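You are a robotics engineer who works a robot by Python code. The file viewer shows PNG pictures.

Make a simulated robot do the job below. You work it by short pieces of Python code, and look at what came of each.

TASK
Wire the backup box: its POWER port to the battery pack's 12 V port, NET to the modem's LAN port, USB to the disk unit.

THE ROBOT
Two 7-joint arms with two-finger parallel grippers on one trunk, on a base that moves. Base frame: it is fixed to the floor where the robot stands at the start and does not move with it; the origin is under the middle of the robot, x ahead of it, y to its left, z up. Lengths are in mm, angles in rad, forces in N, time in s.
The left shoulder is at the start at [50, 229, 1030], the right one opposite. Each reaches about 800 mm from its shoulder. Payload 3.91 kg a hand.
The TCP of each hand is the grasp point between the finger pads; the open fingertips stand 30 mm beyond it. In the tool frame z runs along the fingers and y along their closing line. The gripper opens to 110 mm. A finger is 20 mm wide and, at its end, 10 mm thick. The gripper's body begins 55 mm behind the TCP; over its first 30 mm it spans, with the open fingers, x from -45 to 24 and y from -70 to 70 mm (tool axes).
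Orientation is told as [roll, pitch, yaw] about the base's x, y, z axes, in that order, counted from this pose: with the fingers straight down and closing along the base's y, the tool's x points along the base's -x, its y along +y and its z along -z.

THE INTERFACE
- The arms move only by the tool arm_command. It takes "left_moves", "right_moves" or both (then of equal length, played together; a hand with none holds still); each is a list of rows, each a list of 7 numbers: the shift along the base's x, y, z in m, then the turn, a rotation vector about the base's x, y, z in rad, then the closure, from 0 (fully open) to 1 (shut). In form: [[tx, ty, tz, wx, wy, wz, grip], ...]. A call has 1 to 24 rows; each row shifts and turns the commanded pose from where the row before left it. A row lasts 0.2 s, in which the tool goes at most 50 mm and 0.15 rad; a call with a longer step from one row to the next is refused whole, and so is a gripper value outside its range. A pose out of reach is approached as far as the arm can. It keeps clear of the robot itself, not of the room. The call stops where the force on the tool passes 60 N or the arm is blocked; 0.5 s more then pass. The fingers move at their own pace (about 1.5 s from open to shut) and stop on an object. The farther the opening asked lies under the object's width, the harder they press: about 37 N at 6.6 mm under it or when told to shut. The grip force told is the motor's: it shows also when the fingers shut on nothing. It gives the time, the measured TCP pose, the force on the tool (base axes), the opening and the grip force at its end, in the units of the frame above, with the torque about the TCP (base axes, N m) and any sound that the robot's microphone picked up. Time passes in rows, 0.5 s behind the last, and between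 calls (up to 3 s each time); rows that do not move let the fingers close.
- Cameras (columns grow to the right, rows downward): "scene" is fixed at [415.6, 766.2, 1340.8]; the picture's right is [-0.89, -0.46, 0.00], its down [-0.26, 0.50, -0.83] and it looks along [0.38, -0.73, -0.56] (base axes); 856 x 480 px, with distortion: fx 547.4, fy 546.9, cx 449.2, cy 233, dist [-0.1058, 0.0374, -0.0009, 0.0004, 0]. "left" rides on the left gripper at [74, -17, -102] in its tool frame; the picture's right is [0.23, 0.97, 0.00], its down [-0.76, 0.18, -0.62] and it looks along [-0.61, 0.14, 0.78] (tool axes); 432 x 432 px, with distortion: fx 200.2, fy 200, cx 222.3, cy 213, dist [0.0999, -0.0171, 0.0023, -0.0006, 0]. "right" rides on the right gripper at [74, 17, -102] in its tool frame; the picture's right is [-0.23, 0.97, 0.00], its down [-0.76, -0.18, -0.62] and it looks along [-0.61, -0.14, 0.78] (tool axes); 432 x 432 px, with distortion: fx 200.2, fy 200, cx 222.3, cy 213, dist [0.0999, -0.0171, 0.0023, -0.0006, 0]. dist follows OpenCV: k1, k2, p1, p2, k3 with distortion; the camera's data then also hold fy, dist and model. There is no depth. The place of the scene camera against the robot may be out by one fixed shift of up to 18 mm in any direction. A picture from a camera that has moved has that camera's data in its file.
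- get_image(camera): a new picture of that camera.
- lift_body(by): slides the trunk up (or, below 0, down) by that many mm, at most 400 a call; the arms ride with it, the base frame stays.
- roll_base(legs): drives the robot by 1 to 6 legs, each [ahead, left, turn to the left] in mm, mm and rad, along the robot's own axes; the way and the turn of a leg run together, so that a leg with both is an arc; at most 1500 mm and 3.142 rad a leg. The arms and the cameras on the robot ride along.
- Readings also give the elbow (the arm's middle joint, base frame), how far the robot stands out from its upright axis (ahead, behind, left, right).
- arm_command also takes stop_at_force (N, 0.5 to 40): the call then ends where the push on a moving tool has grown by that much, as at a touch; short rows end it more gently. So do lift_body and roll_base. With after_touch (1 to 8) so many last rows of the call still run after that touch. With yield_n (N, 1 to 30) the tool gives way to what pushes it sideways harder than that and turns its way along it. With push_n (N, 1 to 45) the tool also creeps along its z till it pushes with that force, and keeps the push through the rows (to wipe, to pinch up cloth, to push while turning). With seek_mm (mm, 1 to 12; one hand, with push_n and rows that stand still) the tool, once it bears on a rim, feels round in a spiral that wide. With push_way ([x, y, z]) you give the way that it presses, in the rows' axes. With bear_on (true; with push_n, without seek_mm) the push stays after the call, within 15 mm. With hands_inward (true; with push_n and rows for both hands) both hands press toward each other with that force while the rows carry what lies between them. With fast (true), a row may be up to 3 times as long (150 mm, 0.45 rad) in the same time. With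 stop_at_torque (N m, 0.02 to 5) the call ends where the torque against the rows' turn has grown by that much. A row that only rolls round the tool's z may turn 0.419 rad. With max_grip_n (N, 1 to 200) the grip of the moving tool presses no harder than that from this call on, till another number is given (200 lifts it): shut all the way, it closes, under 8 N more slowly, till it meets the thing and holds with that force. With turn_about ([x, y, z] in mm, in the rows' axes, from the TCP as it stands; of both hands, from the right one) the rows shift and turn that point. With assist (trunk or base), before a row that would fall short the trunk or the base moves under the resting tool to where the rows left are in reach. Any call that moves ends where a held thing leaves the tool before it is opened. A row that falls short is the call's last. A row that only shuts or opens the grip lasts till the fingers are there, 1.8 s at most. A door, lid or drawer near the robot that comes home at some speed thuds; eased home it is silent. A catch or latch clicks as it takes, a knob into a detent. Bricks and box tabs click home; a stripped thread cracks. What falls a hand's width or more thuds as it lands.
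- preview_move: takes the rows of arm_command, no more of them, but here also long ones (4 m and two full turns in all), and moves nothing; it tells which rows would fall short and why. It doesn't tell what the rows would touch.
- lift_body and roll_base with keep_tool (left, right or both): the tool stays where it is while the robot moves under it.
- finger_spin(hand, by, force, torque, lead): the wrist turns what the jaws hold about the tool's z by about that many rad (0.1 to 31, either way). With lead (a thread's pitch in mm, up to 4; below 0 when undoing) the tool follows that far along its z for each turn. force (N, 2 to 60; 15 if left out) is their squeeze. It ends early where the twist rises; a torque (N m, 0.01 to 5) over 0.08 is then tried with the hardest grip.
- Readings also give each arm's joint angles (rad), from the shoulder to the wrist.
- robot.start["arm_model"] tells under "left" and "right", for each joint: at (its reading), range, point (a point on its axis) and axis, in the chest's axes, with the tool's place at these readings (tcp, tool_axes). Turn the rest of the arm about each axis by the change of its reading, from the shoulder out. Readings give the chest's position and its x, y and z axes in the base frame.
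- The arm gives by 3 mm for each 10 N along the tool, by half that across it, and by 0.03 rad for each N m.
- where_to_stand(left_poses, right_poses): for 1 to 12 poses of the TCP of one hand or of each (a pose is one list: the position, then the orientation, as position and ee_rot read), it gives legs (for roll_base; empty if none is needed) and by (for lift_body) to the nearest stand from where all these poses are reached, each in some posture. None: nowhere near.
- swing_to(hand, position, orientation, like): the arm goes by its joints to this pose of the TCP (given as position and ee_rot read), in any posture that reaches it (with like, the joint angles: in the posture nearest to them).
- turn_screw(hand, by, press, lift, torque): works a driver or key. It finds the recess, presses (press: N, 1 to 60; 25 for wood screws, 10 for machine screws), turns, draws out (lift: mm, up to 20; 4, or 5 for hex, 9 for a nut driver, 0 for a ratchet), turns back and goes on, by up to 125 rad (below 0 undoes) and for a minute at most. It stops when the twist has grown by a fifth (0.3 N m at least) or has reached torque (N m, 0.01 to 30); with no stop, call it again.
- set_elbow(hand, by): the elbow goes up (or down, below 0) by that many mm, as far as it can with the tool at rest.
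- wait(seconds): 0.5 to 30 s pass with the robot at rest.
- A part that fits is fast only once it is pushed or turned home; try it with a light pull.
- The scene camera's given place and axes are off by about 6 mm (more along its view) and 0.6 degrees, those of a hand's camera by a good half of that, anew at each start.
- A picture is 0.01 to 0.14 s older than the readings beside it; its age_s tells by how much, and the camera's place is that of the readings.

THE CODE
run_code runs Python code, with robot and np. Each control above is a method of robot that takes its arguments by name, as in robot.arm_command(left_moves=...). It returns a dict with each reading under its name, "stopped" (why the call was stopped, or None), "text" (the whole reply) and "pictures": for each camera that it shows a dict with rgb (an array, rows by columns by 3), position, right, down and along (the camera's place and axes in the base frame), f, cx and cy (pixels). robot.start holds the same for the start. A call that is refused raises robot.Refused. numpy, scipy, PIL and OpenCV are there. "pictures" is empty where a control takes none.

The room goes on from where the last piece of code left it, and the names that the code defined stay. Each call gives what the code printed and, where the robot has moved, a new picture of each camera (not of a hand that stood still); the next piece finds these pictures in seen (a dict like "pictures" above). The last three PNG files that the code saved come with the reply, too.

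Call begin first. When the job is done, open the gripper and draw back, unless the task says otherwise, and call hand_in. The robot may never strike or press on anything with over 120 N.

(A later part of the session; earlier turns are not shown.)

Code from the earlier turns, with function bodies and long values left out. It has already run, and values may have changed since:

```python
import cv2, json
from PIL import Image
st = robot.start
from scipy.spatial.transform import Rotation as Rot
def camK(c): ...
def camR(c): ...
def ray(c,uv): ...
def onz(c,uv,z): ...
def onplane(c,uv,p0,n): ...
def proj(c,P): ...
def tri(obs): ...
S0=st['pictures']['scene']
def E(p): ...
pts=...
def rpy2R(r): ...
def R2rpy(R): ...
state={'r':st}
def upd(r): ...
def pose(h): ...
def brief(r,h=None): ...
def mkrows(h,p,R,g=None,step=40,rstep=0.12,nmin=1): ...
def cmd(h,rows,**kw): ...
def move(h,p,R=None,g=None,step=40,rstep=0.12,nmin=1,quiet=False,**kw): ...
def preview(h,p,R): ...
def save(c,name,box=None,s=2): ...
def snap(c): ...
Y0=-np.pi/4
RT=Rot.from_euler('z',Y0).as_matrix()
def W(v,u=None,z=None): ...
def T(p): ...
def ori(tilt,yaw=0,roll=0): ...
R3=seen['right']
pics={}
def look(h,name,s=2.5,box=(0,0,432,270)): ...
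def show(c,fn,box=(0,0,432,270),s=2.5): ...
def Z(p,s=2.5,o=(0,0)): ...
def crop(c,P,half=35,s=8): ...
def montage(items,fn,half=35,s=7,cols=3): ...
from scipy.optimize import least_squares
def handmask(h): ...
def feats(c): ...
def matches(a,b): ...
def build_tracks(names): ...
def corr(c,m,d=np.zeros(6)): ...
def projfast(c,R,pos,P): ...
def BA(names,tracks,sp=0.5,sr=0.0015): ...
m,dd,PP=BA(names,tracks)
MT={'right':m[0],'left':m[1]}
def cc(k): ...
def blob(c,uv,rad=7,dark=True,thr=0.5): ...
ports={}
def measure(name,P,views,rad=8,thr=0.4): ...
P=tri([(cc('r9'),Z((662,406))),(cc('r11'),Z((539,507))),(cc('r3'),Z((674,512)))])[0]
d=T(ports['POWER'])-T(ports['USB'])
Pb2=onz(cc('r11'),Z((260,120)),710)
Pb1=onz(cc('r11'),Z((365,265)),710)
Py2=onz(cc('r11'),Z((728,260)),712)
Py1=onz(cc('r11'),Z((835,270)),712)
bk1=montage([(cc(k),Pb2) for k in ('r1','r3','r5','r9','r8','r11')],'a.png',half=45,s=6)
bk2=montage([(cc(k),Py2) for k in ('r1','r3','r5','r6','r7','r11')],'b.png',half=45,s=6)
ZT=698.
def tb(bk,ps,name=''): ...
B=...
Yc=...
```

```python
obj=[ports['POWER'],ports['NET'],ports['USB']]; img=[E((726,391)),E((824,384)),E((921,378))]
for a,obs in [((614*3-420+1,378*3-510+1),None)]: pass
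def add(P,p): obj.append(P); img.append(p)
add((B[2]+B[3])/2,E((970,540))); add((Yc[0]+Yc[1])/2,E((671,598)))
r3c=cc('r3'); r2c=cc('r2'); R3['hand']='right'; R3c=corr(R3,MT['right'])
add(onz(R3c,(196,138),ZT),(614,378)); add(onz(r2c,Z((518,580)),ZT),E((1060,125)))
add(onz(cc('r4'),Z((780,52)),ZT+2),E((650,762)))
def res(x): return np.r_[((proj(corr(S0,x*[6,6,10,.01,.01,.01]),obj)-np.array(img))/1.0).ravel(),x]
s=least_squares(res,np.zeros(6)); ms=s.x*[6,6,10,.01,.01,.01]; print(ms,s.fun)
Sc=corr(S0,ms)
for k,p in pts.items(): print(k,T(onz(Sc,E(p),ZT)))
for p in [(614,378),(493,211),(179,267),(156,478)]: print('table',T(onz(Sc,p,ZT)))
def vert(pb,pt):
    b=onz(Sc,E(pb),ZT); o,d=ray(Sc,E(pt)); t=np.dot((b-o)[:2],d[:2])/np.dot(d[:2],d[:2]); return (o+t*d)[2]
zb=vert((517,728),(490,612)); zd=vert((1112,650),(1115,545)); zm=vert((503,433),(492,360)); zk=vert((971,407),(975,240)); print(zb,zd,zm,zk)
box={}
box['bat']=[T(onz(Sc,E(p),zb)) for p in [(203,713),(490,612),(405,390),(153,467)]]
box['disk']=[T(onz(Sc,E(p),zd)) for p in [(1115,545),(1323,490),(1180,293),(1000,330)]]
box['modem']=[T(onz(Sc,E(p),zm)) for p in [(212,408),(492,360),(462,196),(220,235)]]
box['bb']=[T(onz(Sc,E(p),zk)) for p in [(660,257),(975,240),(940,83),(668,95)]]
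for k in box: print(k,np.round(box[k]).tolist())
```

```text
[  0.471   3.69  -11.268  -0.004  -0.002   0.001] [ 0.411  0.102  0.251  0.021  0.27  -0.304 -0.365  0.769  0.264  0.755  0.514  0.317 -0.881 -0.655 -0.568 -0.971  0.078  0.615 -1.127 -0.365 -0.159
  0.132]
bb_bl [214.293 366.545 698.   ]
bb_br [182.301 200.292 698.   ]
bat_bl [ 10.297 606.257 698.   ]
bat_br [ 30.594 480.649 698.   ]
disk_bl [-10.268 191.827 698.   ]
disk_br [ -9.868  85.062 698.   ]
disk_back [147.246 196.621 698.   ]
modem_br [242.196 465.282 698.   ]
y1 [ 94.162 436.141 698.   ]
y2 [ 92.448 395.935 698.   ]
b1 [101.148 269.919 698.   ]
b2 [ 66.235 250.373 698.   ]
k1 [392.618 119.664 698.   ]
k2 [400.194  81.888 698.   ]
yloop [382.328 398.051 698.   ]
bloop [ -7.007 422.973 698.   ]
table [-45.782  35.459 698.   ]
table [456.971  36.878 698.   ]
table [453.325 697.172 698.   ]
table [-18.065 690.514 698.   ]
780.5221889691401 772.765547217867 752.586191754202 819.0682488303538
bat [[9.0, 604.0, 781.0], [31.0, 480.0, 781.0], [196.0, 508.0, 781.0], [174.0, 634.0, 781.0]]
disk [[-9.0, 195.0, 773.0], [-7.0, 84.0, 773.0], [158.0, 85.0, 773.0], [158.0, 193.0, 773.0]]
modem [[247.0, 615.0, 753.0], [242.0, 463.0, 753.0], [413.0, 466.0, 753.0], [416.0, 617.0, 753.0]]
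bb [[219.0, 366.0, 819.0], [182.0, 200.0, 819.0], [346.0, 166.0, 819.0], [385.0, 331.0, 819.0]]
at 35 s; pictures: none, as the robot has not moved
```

```python
def settle(t=0.5): return upd(robot.wait(seconds=t))
def look(h,name,s=2.5,box=(0,0,432,270),sv=True):
    settle()
    c=snap(h); c['tcp']=pose(h); c['hand']=h; pics[name]=c; 
    if sv: show(c,name+'.png',box,s)
    return c
r=move('right',W(40,320,880),ori(20,0))
r=move('right',W(-60,150,860),ori(25,0)); 
r=move('right',W(-60,150,790),ori(30,0)); c=look('right','r12')
r=move('right',W(-60,120,770),ori(35,15)); c=look('right','r13')
r=move('right',W(-65,160,770),ori(35,-20)); c=look('right','r14')
print(r['text'])
```

```text
right t 35.8 p [702.9, 312.5, 881.1] rot [0.002, -0.352, -0.783] F [0.8, 0.5, -0.8] T [0.0, 0.01, 0.02] w 110.2 ff 0.0 stop None
right t 37.4 p [511.7, 260.9, 858.5] rot [0.0, -0.428, -0.786] F [0.0, 0.3, 0.7] T [-0.01, -0.01, 0.01] w 110.2 ff 0.0 stop None
right t 38.3 p [513.3, 262.3, 790.6] rot [-0.007, -0.527, -0.785] F [0.5, 0.2, 0.3] T [0.02, -0.06, 0.03] w 110.2 ff 0.0 stop None
right t 39.8 p [492.8, 243.2, 770.0] rot [0.007, -0.612, -0.525] F [-0.3, -0.6, -0.5] T [0.02, 0.02, 0.0] w 110.2 ff 0.0 stop None
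right t 41.9 p [517.7, 274.2, 768.7] rot [0.004, -0.613, -1.139] F [-1.0, 0.9, 0.1] T [0.0, -0.02, 0.03] w 110.2 ff 0.1 stop None
time: 41.9
left_position: [765.8, 522.5, 1030.4]
left_ee_rot: [-0.001, -0.199, -0.79]
left_force: [0.0, -0.6, -0.1]
left_ft_torque: [0.0, -0.02, 0.01]
left_grip_width: 110.2
left_finger_force: 0.0
left_joint angles: [-0.19, 2.012, 0.433, 2.276, 1.894, -1.316, 0.834]
left_elbow: [729.6, 849.1, 1242.6]
right_position: [517.7, 274.2, 768.7]
right_ee_rot: [0.004, -0.613, -1.139]
right_force: [-1.0, 0.9, 0.1]
right_ft_torque: [0.0, -0.02, 0.03]
right_grip_width: 110.2
right_finger_force: 0.1
right_joint angles: [1.168, 0.284, -1.892, 2.084, -2.601, 1.805, -0.895]
right_elbow: [328.6, 116.9, 983.5]
right joints allow a turn about the tool's z of: [4.189, -2.793]
trunk travel left (down, up): [-329.0, 174.0]
robot x, y, heading: [305.3, 555.1, -0.779]
stands out: [396.0, 295.0, 579.0, 360.0]
chest position: [306.1, 555.8, 1108.6]
chest axes: [[0.7099, -0.7043, 0.0001], [0.7043, 0.7099, 0.0001], [-0.0001, 0.0, 1.0]]
at 42 s; pictures: scene, right, r12.png, r13.png, r14.png
```

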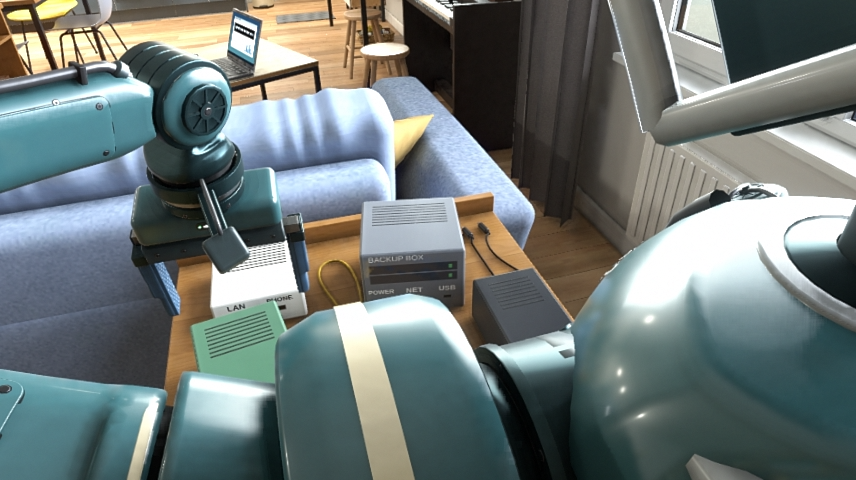

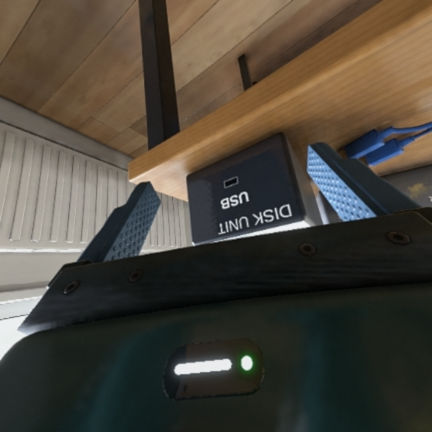

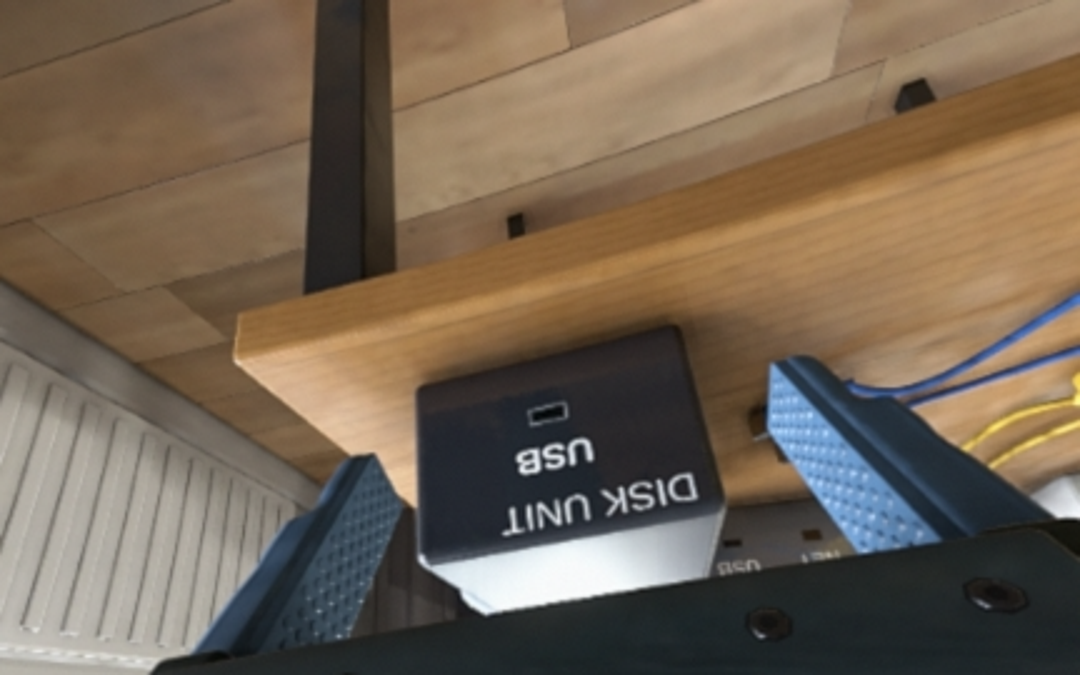

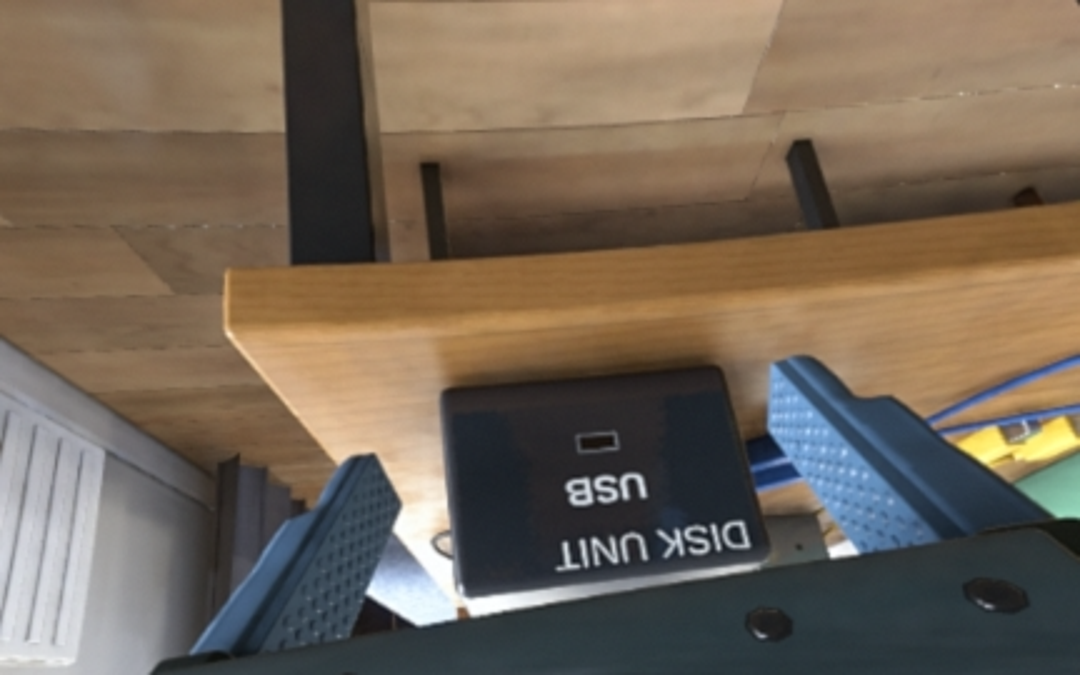

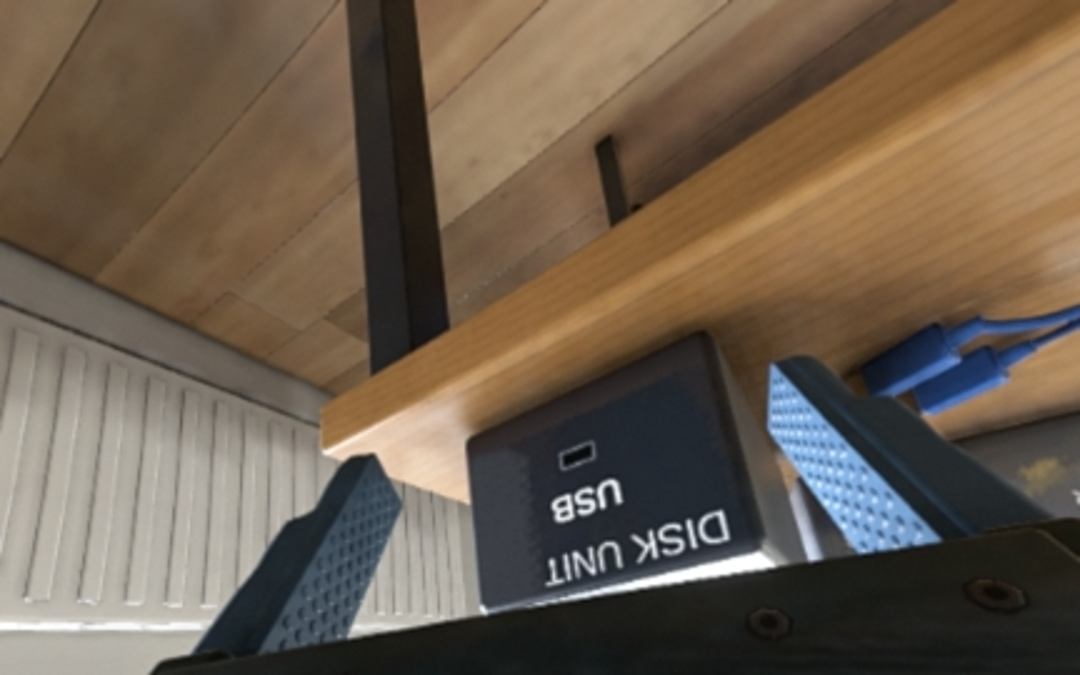

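```python
def tz(ps,name=''):
    P,e=tri([(cc(k),Z(p)) for k,p in ps.items()]); print(name,T(P),np.abs(e).max()); return P
ports['DISK']=tz({'r12':(547.5,413),'r13':(597.5,441.5),'r14':(577,455.5)},'disk port')
a=tz({'r12':(418,387),'r13':(442,391),'r14':(468,438)});b=tz({'r12':(680,324),'r13':(720,365),'r14':(708,330)})
a=tz({'r12':(505,535),'r13':(557,570),'r14':(547,586)});b=tz({'r12':(697,497),'r13':(748,546),'r14':(729,537)})
def rectify(c,P,yawdeg,w=30,h=20,s=20):
    # front view of a vertical face through P, inward normal at yaw
    ex=-RT@np.array([-np.sin(np.radians(yawdeg)),np.cos(np.radians(yawdeg)),0]); ez=np.array([0,0,-1.])
    xx,yy=np.meshgrid((np.arange(w*s)-w*s/2)/s,(np.arange(h*s)-h*s/2)/s)
    G=np.array(P)+xx[...,None]*ex+yy[...,None]*ez
    uv=projfast(c,camR(c),np.array(c['position']),G.reshape(-1,3)).reshape(h*s,w*s,2).astype(np.float32)
    return cv2.remap(c['rgb'],uv[...,0],uv[...,1],cv2.INTER_CUBIC)
g=lambda im:(255*(im/255.)**0.6).astype(np.uint8)
Image.fromarray(g(np.vstack([np.hstack([rectify(cc('r13'),ports['DISK'],0),rectify(cc('r9'),ports['USB'],-11.3)]),np.hstack([rectify(cc('r9'),ports['NET'],-11.3),rectify(cc('r9'),ports['POWER'],-11.3)])]))).save('a.png')
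r=move('right',W(-70,130,900),ori(15,0))
r=upd(robot.roll_base(legs=[[100,110,0]])); print(r['text']); print(T([*r['robot x, y, heading'][:2],0]))
```

```text
disk port [-11.452 141.067 727.689] 0.4
 [ -5.774  86.607 697.35 ] 0.9
 [ -8.01  196.093 698.721] 0.8
 [ -9.772 119.622 773.382] 0.4
 [-10.751 187.178 772.935] 0.9
right t 44.0 p [489.6, 254.5, 900.8] rot [-0.002, -0.258, -0.784] F [-0.2, 0.2, -0.7] T [0.03, 0.01, 0.02] w 110.2 ff 0.0 stop None
time: 45.8
left_position: [916.4, 529.3, 1028.7]
left_ee_rot: [-0.001, -0.199, -0.79]
left_force: [1.0, 0.8, -0.1]
left_ft_torque: [0.01, -0.01, 0.01]
left_grip_width: 110.2
left_finger_force: 0.0
left_joint angles: [-0.192, 2.011, 0.431, 2.276, 1.89, -1.314, 0.836]
left_elbow: [878.2, 857.1, 1241.9]
right_position: [637.9, 261.7, 901.4]
right_ee_rot: [-0.002, -0.259, -0.784]
right_force: [0.7, 0.1, 0.6]
right_ft_torque: [0.03, 0.01, 0.04]
right_grip_width: 110.2
right_finger_force: 0.1
right_joint angles: [1.569, 0.585, -1.663, 2.309, -1.892, 1.546, -1.4]
right_elbow: [414.4, 67.1, 1104.9]
trunk travel left (down, up): [-329.0, 174.0]
robot x, y, heading: [455.2, 561.8, -0.787]
stands out: [383.0, 295.0, 579.0, 442.0]
chest position: [453.8, 564.2, 1108.9]
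chest axes: [[0.7099, -0.7043, -0.0002], [0.7043, 0.7099, -0.0002], [0.0003, 0.0001, 1.0]]
[-312.258  321.026    0.   ]
at 46 s; pictures: scene, right, left, a.png
```

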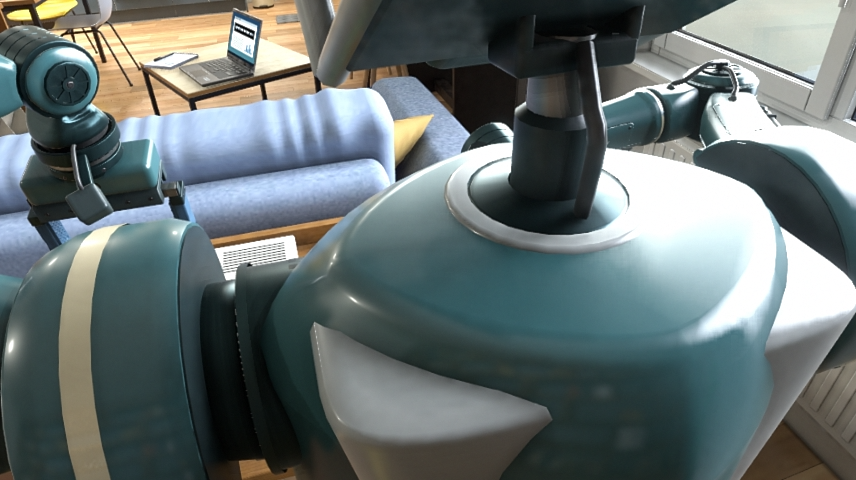

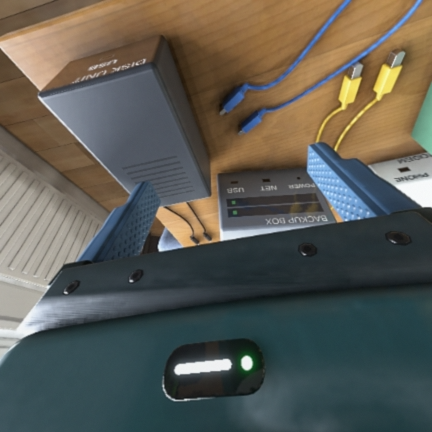

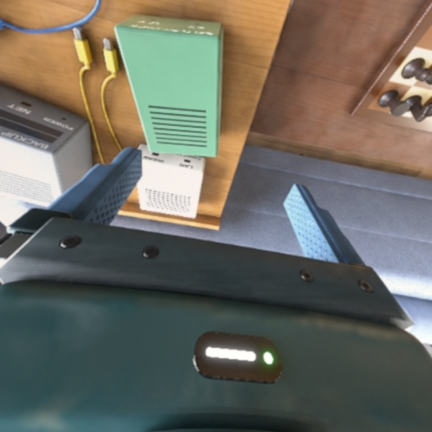

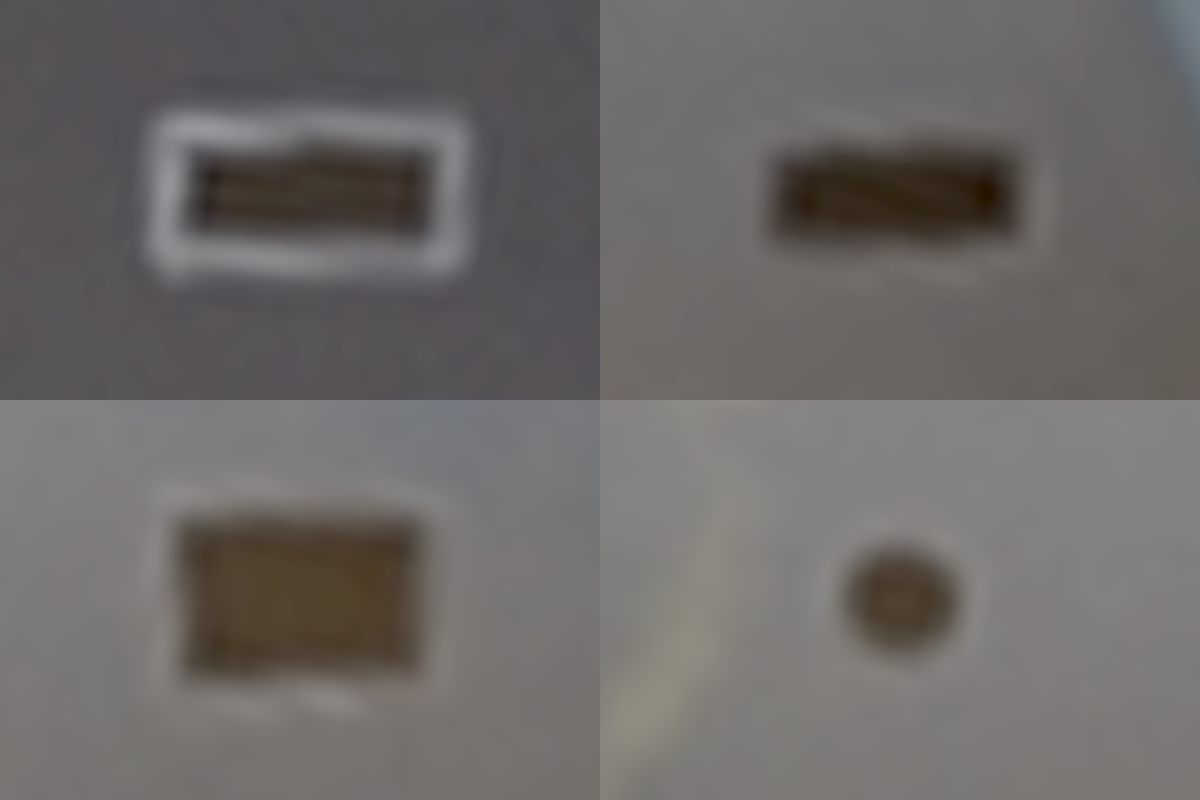

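```python
c=look('right','r15',sv=False)
c=look('left','l1',sv=False)
print(preview('left',W(220,560,880),ori(0)))
r=move('left',W(220,560,880),ori(0)); c=look('left','l2')
r=move('left',W(250,570,830),ori(5)); c=look('left','l3')
r=move('left',W(210,500,850),ori(5,40)); c=look('left','l4')
print(r['text'])
```

```text
left hand would fall short: row 3 (row 3: joint 1, 2 at its end (1 is at the shoulder); short by 7.0 mm and 0.0 rad; another posture of the arm reaches the last pose; with assist the robot looks for a place from which the rows are in reach)
left t 48.7 p [997.9, 360.0, 884.7] rot [0.001, -0.009, -0.786] F [-0.3, -0.8, 0.7] T [0.02, 0.01, -0.04] w 110.2 ff 0.0 stop None
left t 49.6 p [999.7, 361.0, 881.4] rot [0.001, -0.011, -0.784] F [0.3, -0.2, -0.2] T [0.0, -0.02, -0.02] w 110.2 ff 0.1 stop None
left t 50.8 p [994.2, 358.5, 880.9] rot [-0.002, -0.017, -0.723] F [-0.4, 0.4, 0.1] T [-0.01, 0.01, -0.02] w 110.2 ff 0.1 stop None
time: 50.8
left_position: [994.2, 358.5, 880.9]
left_ee_rot: [-0.002, -0.017, -0.723]
left_force: [-0.4, 0.4, 0.1]
left_ft_torque: [-0.01, 0.01, -0.02]
left_grip_width: 110.2
left_finger_force: 0.1
left_joint angles: [-1.148, 2.571, 0.77, 1.494, 2.007, -1.063, 0.728]
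left_elbow: [939.3, 622.9, 1203.2]
left hand out of reach, approached as far as the arm can: row 1 (row 1: joint 1, 2 at its end (1 is at the shoulder); short by 8.0 mm and 0.052 rad)
right_position: [638.2, 261.6, 901.4]
right_ee_rot: [-0.002, -0.259, -0.784]
right_force: [0.2, -0.2, 0.4]
right_ft_torque: [0.0, -0.04, 0.03]
right_grip_width: 110.2
right_finger_force: 0.1
right_joint angles: [1.569, 0.585, -1.663, 2.309, -1.89, 1.548, -1.4]
right_elbow: [414.4, 67.1, 1104.9]
left joints allow a turn about the tool's z of: [3.665, -2.269]
trunk travel left (down, up): [-329.0, 174.0]
robot x, y, heading: [455.7, 561.9, -0.787]
stands out: [572.0, 295.0, 460.0, 442.0]
chest position: [454.1, 564.2, 1108.4]
chest axes: [[0.7099, -0.7043, 0.0], [0.7043, 0.7099, -0.0001], [0.0001, 0.0, 1.0]]
at 51 s; pictures: scene, left, l2.png, l3.png, l4.png
```

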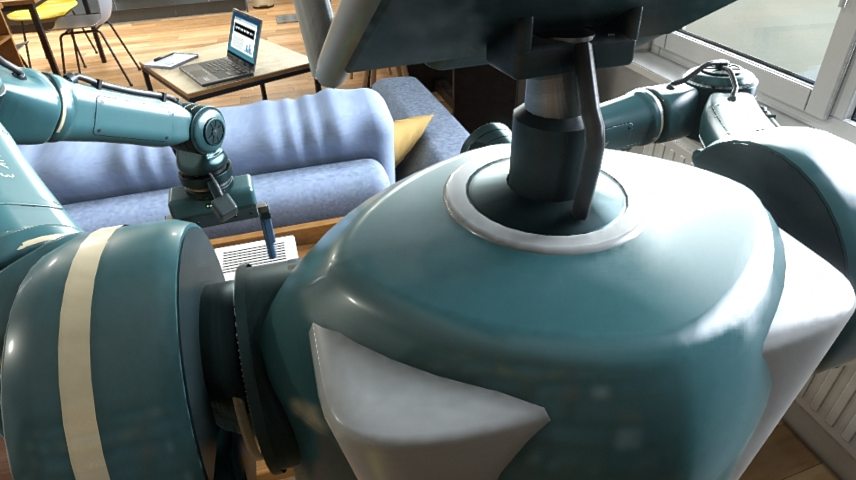

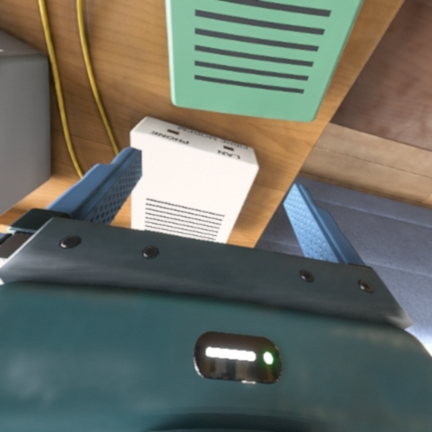

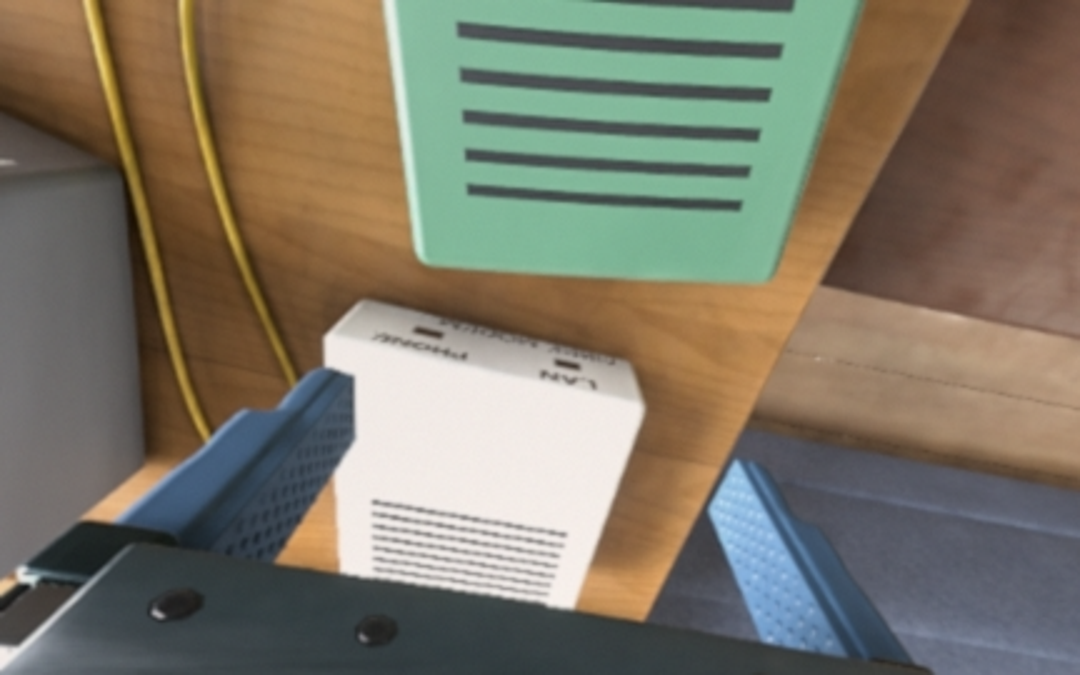

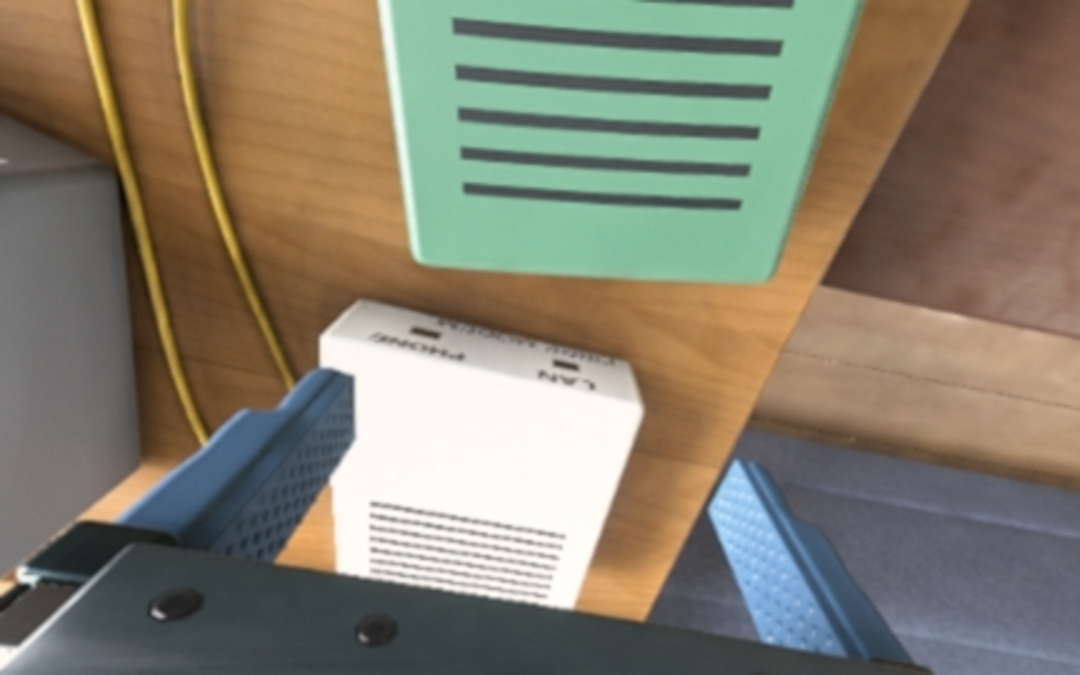

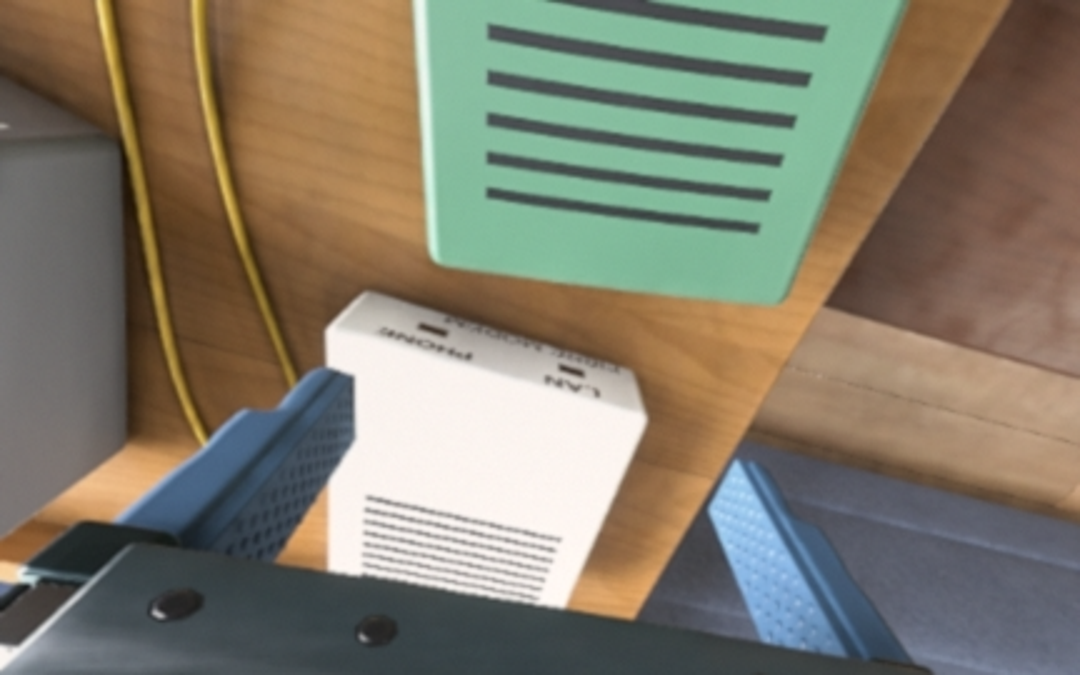

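```python
AM=st['arm_model']
def fk(h,q,chest=None,full=False):
    a=AM[h]; r=state['r']
    Rm=np.eye(3); t=np.zeros(3); P=[]
    for i in range(7):
        ax=np.array(a['axis'][i]);ax=ax/np.linalg.norm(ax); pt=np.array(a['point'][i]); P.append(Rm@pt+t)
        Ri=Rot.from_rotvec(ax*(q[i]-a['at'][i])).as_matrix()
        t=t+Rm@(pt-Ri@pt); Rm=Rm@Ri
    p=Rm@np.array(a['tcp'])+t; R=Rm@np.array(a['tool_axes']).T
    cp,cR=(np.array(r['chest position']),np.array(r['chest axes']).T) if chest is None else chest
    if full: return cp+cR@p,cR@R,[cp+cR@x for x in P]
    return cp+cR@p,cR@R
def iks(h,p,R,chest=None,n=30,seed=0):
    rg=np.array(AM[h]['range']); rs=np.random.RandomState(seed); out=[]; mid=rg.mean(1);hw=(rg[:,1]-rg[:,0])/2
    for i in range(n):
        q0=mid+hw*rs.uniform(-.9,.9,7)
        def f(q,w):
            pp,RR=fk(h,q,chest); return np.r_[(pp-p),200*Rot.from_matrix(RR@R.T).as_rotvec(),w*((q-mid)/hw)**3]
        s=least_squares(f,q0,bounds=(rg[:,0],rg[:,1]),args=(1.,),max_nfev=60)
        if np.abs(s.fun[:6]).max()<1:
            q=s.x
            if not any(np.abs(q-o[1]).max()<0.4 for o in out): out.append((np.minimum(q-rg[:,0],rg[:,1]-q).min(),q,T(fk(h,q,chest,True)[2][3])))
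    return sorted(out,key=lambda o:-o[0])
for h in ('left','right'): print(fk(h,state['r'][h+'_joint angles'])[0],pose(h)[0])
def brief(r,h=None):
    for hh in ([h] if h else ['left','right']):
        e=r[hh+'_ee_rot']
        print(hh,'t',r['time'],'vuz',np.round(T(r[hh+'_position']),1),'roll/tilt/yaw',np.round(np.degrees([e[0],-e[1],e[2]-Y0]),1),'F',np.round(RT.T@np.array(r[hh+'_force']),1),'T',np.round(RT.T@np.array(r[hh+'_ft_torque']),2),'w',r[hh+'_grip_width'],'ff',r[hh+'_finger_force'],'stop',r['stopped'])
    std=('time','left_','right_','trunk travel','robot x','stands out','chest ','left joints allow','right joints allow')
    for l in r['text'].split('\n'):
        if not l.startswith(std): print('   !!',l)
r=move('left',W(130,560,920),ori(5))
r=upd(robot.set_elbow(hand='left',by=-200)); brief(r,'left'); print(r['left_joint angles'],T(r['left_elbow']))
for o in iks('left',W(250,570,830),ori(5),n=15): print(o)
```

```text
[992.927 359.251 881.343] [994.2 358.5 881. ]
[636.216 263.071 900.852] [638.1 261.6 901.4]
left t 52.3 vuz [130.1 558.8 919.5] roll/tilt/yaw [0.2 5.3 0.1] F [ 0.2 -0.1  0.5] T [0.06 0.02 0.03] w 110.2 ff 0.1 stop None
left t 53.5 vuz [130.4 559.  919.5] roll/tilt/yaw [0.2 5.  0. ] F [-0.1 -0.  -0.3] T [0.01 0.01 0.01] w 110.2 ff 0.2 stop None
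   !! left hand out of reach, approached as far as the arm can: row 1
[-1.143, 2.248, 1.044, 1.943, 1.676, -1.258, 0.972] [ -69.438  784.181 1184.2  ]
(np.float64(0.5453567568803441), array([ 1.274,  0.67 , -1.365,  1.325,  1.291, -1.462,  0.635]), array([ -19.858,  731.136, 1035.283]))
(np.float64(0.524643738862316), array([ 1.468,  0.677, -1.685,  1.325, -1.661,  1.309, -2.477]), array([ -12.551,  732.694, 1077.501]))
(np.float64(0.18710638620977305), array([ 0.875,  0.441, -0.601,  1.325,  0.734, -1.82 ,  0.413]), array([-35.271, 675.833, 935.808]))
(np.float64(0.026192061057161542), array([ 0.749,  0.092, -0.071,  1.325,  0.127, -1.981,  0.047]), array([-39.368, 580.76 , 893.475]))
(np.float64(7.049916206369744e-15), array([ 1.898, -0.401,  2.484,  1.325, -2.094, -0.88 , -0.629]), array([  15.973,  444.21 , 1184.299]))
(np.float64(1.2212453270876722e-15), array([ 0.898, -0.401,  0.658,  1.325,  2.399,  1.816,  2.654]), array([-26.964, 443.977, 937.662]))
(np.float64(1.1102230246251565e-16), array([ 1.898, -0.401,  2.484,  1.325,  1.047,  0.881,  2.512]), array([  15.977,  444.216, 1184.294]))
at 53 s; pictures: scene, left
```

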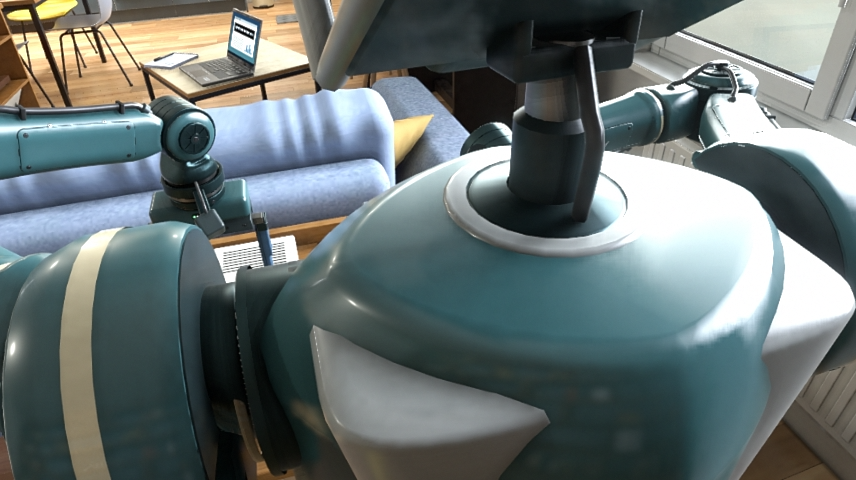

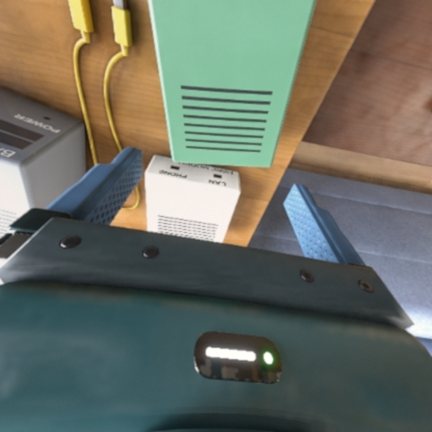

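```python
c=look('left','l5',sv=False)
r=move('left',W(60,600,1050),ori(10))
q0=np.array(r['left_joint angles'])
sol=iks('left',W(80,600,1020),ori(10),n=15)
for o in sol: print(o)
q1=[o[1] for o in sol if o[1][0]>0.5 and o[1][4]>0 and o[1][2]<0][0]
for t in np.linspace(0,1,9):
    p,R,P=fk('left',q0+(q1-q0)*t,full=True); print(T(p),T(P[3]))
```

```text
left t 55.2 vuz [  56.6  599.6 1049.6] roll/tilt/yaw [-0.1 10.4  0.1] F [ 0.6  0.8 -0.1] T [-0.03  0.01  0.02] w 110.2 ff 0.1 stop None
(np.float64(0.3797616927239589), array([-0.498,  2.144,  0.647,  2.134, -1.244,  1.252, -2.278]), array([-165.881,  805.854, 1258.85 ]))
(np.float64(0.3796803369026498), array([ 1.93 ,  1.183, -1.636,  2.134,  1.687, -1.623,  0.947]), array([-137.846,  831.574, 1156.303]))
(np.float64(0.379599872660906), array([-0.501,  2.142,  0.65 ,  2.134,  1.896, -1.254,  0.865]), array([-165.73 ,  806.194, 1258.17 ]))
(np.float64(0.3106393466992785), array([ 1.741,  1.18 , -1.418,  2.134, -1.492,  1.696, -2.187]), array([-131.459,  831.254, 1135.944]))
[  57.1    599.866 1048.562] [-173.745  826.889 1221.87 ]
[  49.365  651.924 1052.387] [-218.298  841.497 1211.7  ]
[  39.653  684.209 1045.222] [-248.502  852.501 1185.594]
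[  35.646  694.144 1030.564] [-259.436  859.352 1152.179]
[  40.019  683.897 1015.48 ] [-250.523  861.77  1121.323]
[  50.292  659.841 1005.93 ] [-225.646  859.777 1102.051]
[  61.941  631.21  1004.052] [-192.278  853.69  1100.652]
[  71.967  608.225 1008.974] [-159.858  844.06  1119.419]
[  80.002  600.    1019.999] [-137.846  831.574 1156.303]
at 55 s; pictures: scene, left
```

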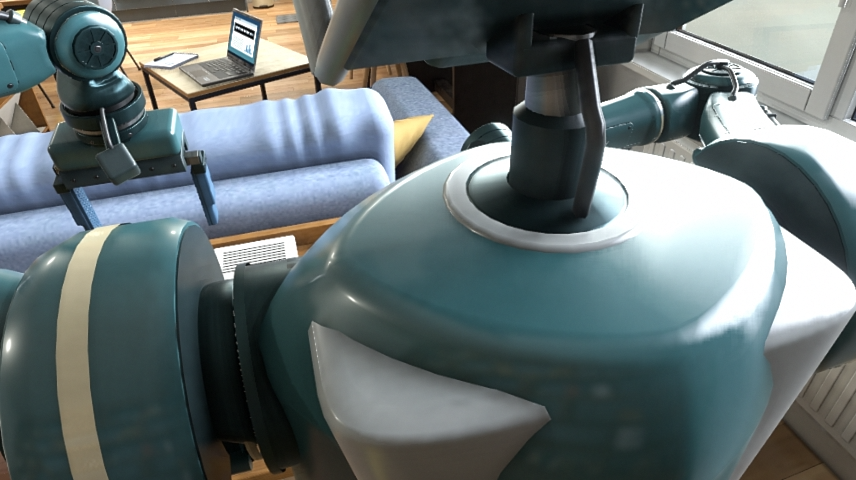

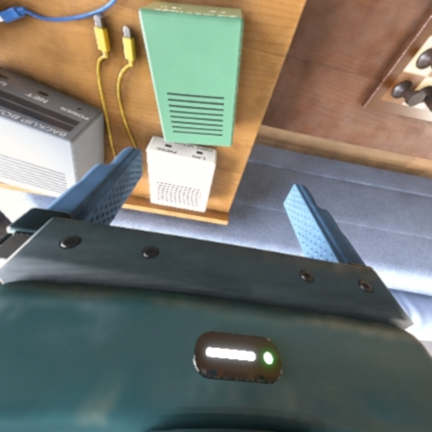

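```python
r=upd(robot.swing_to(hand='left',position=W(80,600,1020).tolist(),orientation=R2rpy(ori(10)).tolist(),like=q1.tolist())); brief(r,'left'); print(r['left_joint angles'])
r=move('left',W(200,560,900),ori(0))
r=move('left',W(260,570,820),ori(0)); c=look('left','l6')
r=move('left',W(215,490,840),ori(10,40)); c=look('left','l7')
r=move('left',W(120,400,880),ori(10,0)); c=look('left','l8')
```

```text
left t 60.4 vuz [  80.8  600.2 1020.6] roll/tilt/yaw [ 0.1 10.3  0. ] F [ 0.6 -0.1  0.1] T [-0.01 -0.03  0.  ] w 110.2 ff 0.1 stop None
[1.761, 1.19, -1.475, 2.145, 1.634, -1.658, 0.955]
left t 61.8 vuz [199.7 562.  900.1] roll/tilt/yaw [-0.2 -0.5 -0.1] F [ 0.8  0.1 -0.5] T [ 0.04 -0.02 -0.02] w 110.2 ff 0.0 stop None
left t 62.8 vuz [260.3 568.9 818.8] roll/tilt/yaw [ 0.1 -0.  -0. ] F [ 0.6  0.5 -0.2] T [0.03 0.   0.  ] w 110.2 ff 0.0 stop None
left t 65.0 vuz [215.1 490.9 840.3] roll/tilt/yaw [-0.1  9.9 40.2] F [-0.2  0.6 -0.3] T [ 0.04 -0.02  0.02] w 110.2 ff 0.1 stop None
left t 67.1 vuz [119.9 400.5 879.9] roll/tilt/yaw [ 0.2 10.1 -0.3] F [ 0.5  0.4 -1.1] T [ 0.03 -0.01  0.01] w 110.2 ff 0.0 stop None
at 68 s; pictures: scene, left, l6.png, l7.png, l8.png
```

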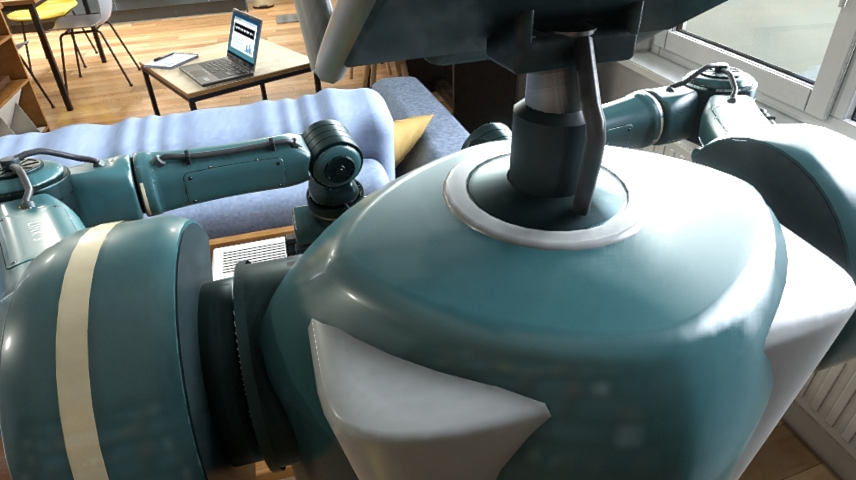

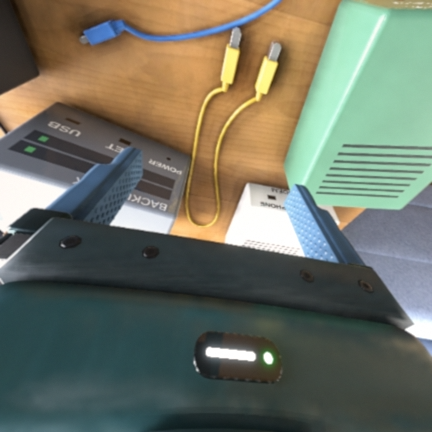

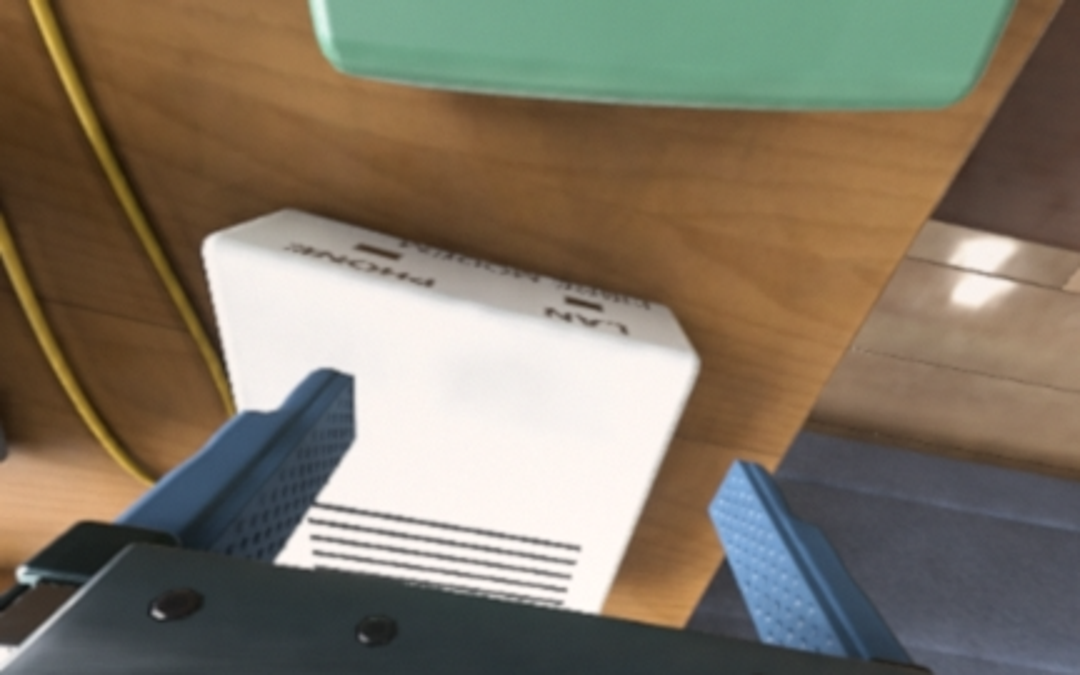

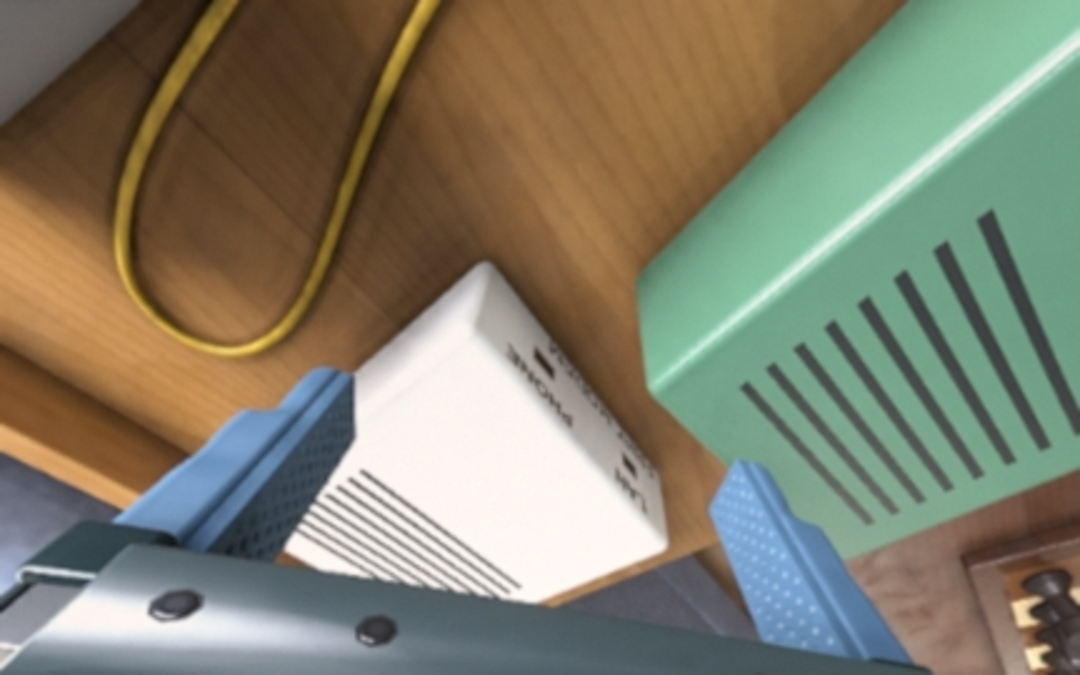

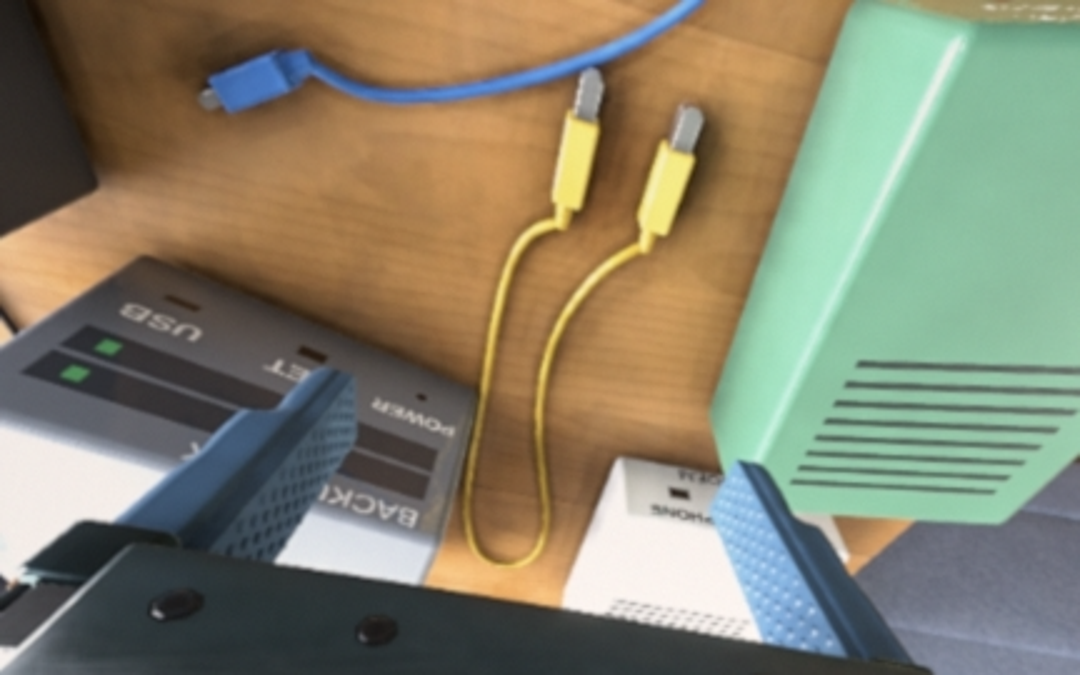

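```python
r=move('right',W(30,100,930),ori(15,0))
r=move('left',W(100,330,860),ori(15,-10)); c=look('left','l9',sv=False)
r=move('left',W(100,320,790),ori(30,-25)); c=look('left','l10',sv=False)
r=move('left',W(100,340,800),ori(25,10)); c=look('left','l11',sv=False)
r=move('left',W(40,360,880),ori(15,0))
r=move('left',W(-30,520,880),ori(15,10)); 
r=move('left',W(-40,530,810),ori(25,10)); c=look('left','l12')
r=move('left',W(-40,550,780),ori(35,-15)); c=look('left','l13')
r=move('left',W(-30,500,790),ori(30,25)); c=look('left','l14')
```

```text
right t 68.8 vuz [ 29.3 100.4 929.8] roll/tilt/yaw [ 0.  14.9  0.3] F [-0.8 -0.4  0.4] T [ 0.01 -0.01  0.02] w 110.2 ff 0.1 stop None
left t 69.6 vuz [ 98.9 328.5 859.1] roll/tilt/yaw [ -0.2  15.3 -10. ] F [-0.6 -0.   0. ] T [-0.02 -0.04  0.02] w 110.2 ff 0.0 stop None
left t 71.3 vuz [ 99.  320.2 792.4] roll/tilt/yaw [  0.2  29.8 -25.3] F [-0.4 -0.  -0.6] T [-0.02  0.01 -0.01] w 110.2 ff 0.0 stop None
left t 73.4 vuz [101.8 341.7 797.5] roll/tilt/yaw [ 0.3 25.2 10.1] F [ 0.6 -0.4  0.7] T [ 0.01 -0.01 -0.01] w 110.2 ff 0.0 stop None
left t 75.0 vuz [ 40.2 358.2 881.4] roll/tilt/yaw [-0.1 15.1 -0.3] F [-0.3  0.7  0.5] T [ 0.   -0.01 -0.01] w 110.2 ff 0.0 stop None
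left t 76.3 vuz [-10.4 477.5 879. ] roll/tilt/yaw [ 0.2 14.7  7.4] F [ 0.4  0.1 -0.1] T [ 0.   -0.01  0.05] w 110.2 ff 0.1 stop None
   !! left hand out of reach, approached as far as the arm can: row 4 (row 4: joint 4 at its end (1 is at the shoulder); short by 13.0 mm and 0.017 rad)
left t 76.7 vuz [-10.2 478.7 877.9] roll/tilt/yaw [ 0.1 14.7  7.4] F [-0.6  0.2  0.3] T [-0.04 -0.   -0.01] w 110.2 ff 0.0 stop None
   !! left hand out of reach, approached as far as the arm can: row 1 (row 1: joint 4 at its end (1 is at the shoulder); short by 28.0 mm and 0.052 rad)
left t 77.7 vuz [ -9.8 478.5 874.1] roll/tilt/yaw [-0.1 15.1  7.5] F [ 0.1 -1.   0.3] T [ 0.03 -0.01  0.02] w 110.2 ff 0.2 stop None
   !! left hand out of reach, approached as far as the arm can: row 1 (row 1: joint 4 at its end (1 is at the shoulder); short by 23.0 mm and 0.105 rad)
left t 78.8 vuz [ -9.5 479.7 869.9] roll/tilt/yaw [ 0.2 15.8  8.6] F [-0.4  0.6  0.4] T [-0.03  0.03 -0.02] w 110.2 ff 0.1 stop None
   !! left hand out of reach, approached as far as the arm can: row 1 (row 1: joint 4 at its end (1 is at the shoulder); short by 17.0 mm and 0.07 rad)
at 79 s; pictures: scene, right, left, l12.png, l13.png, l14.png
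```

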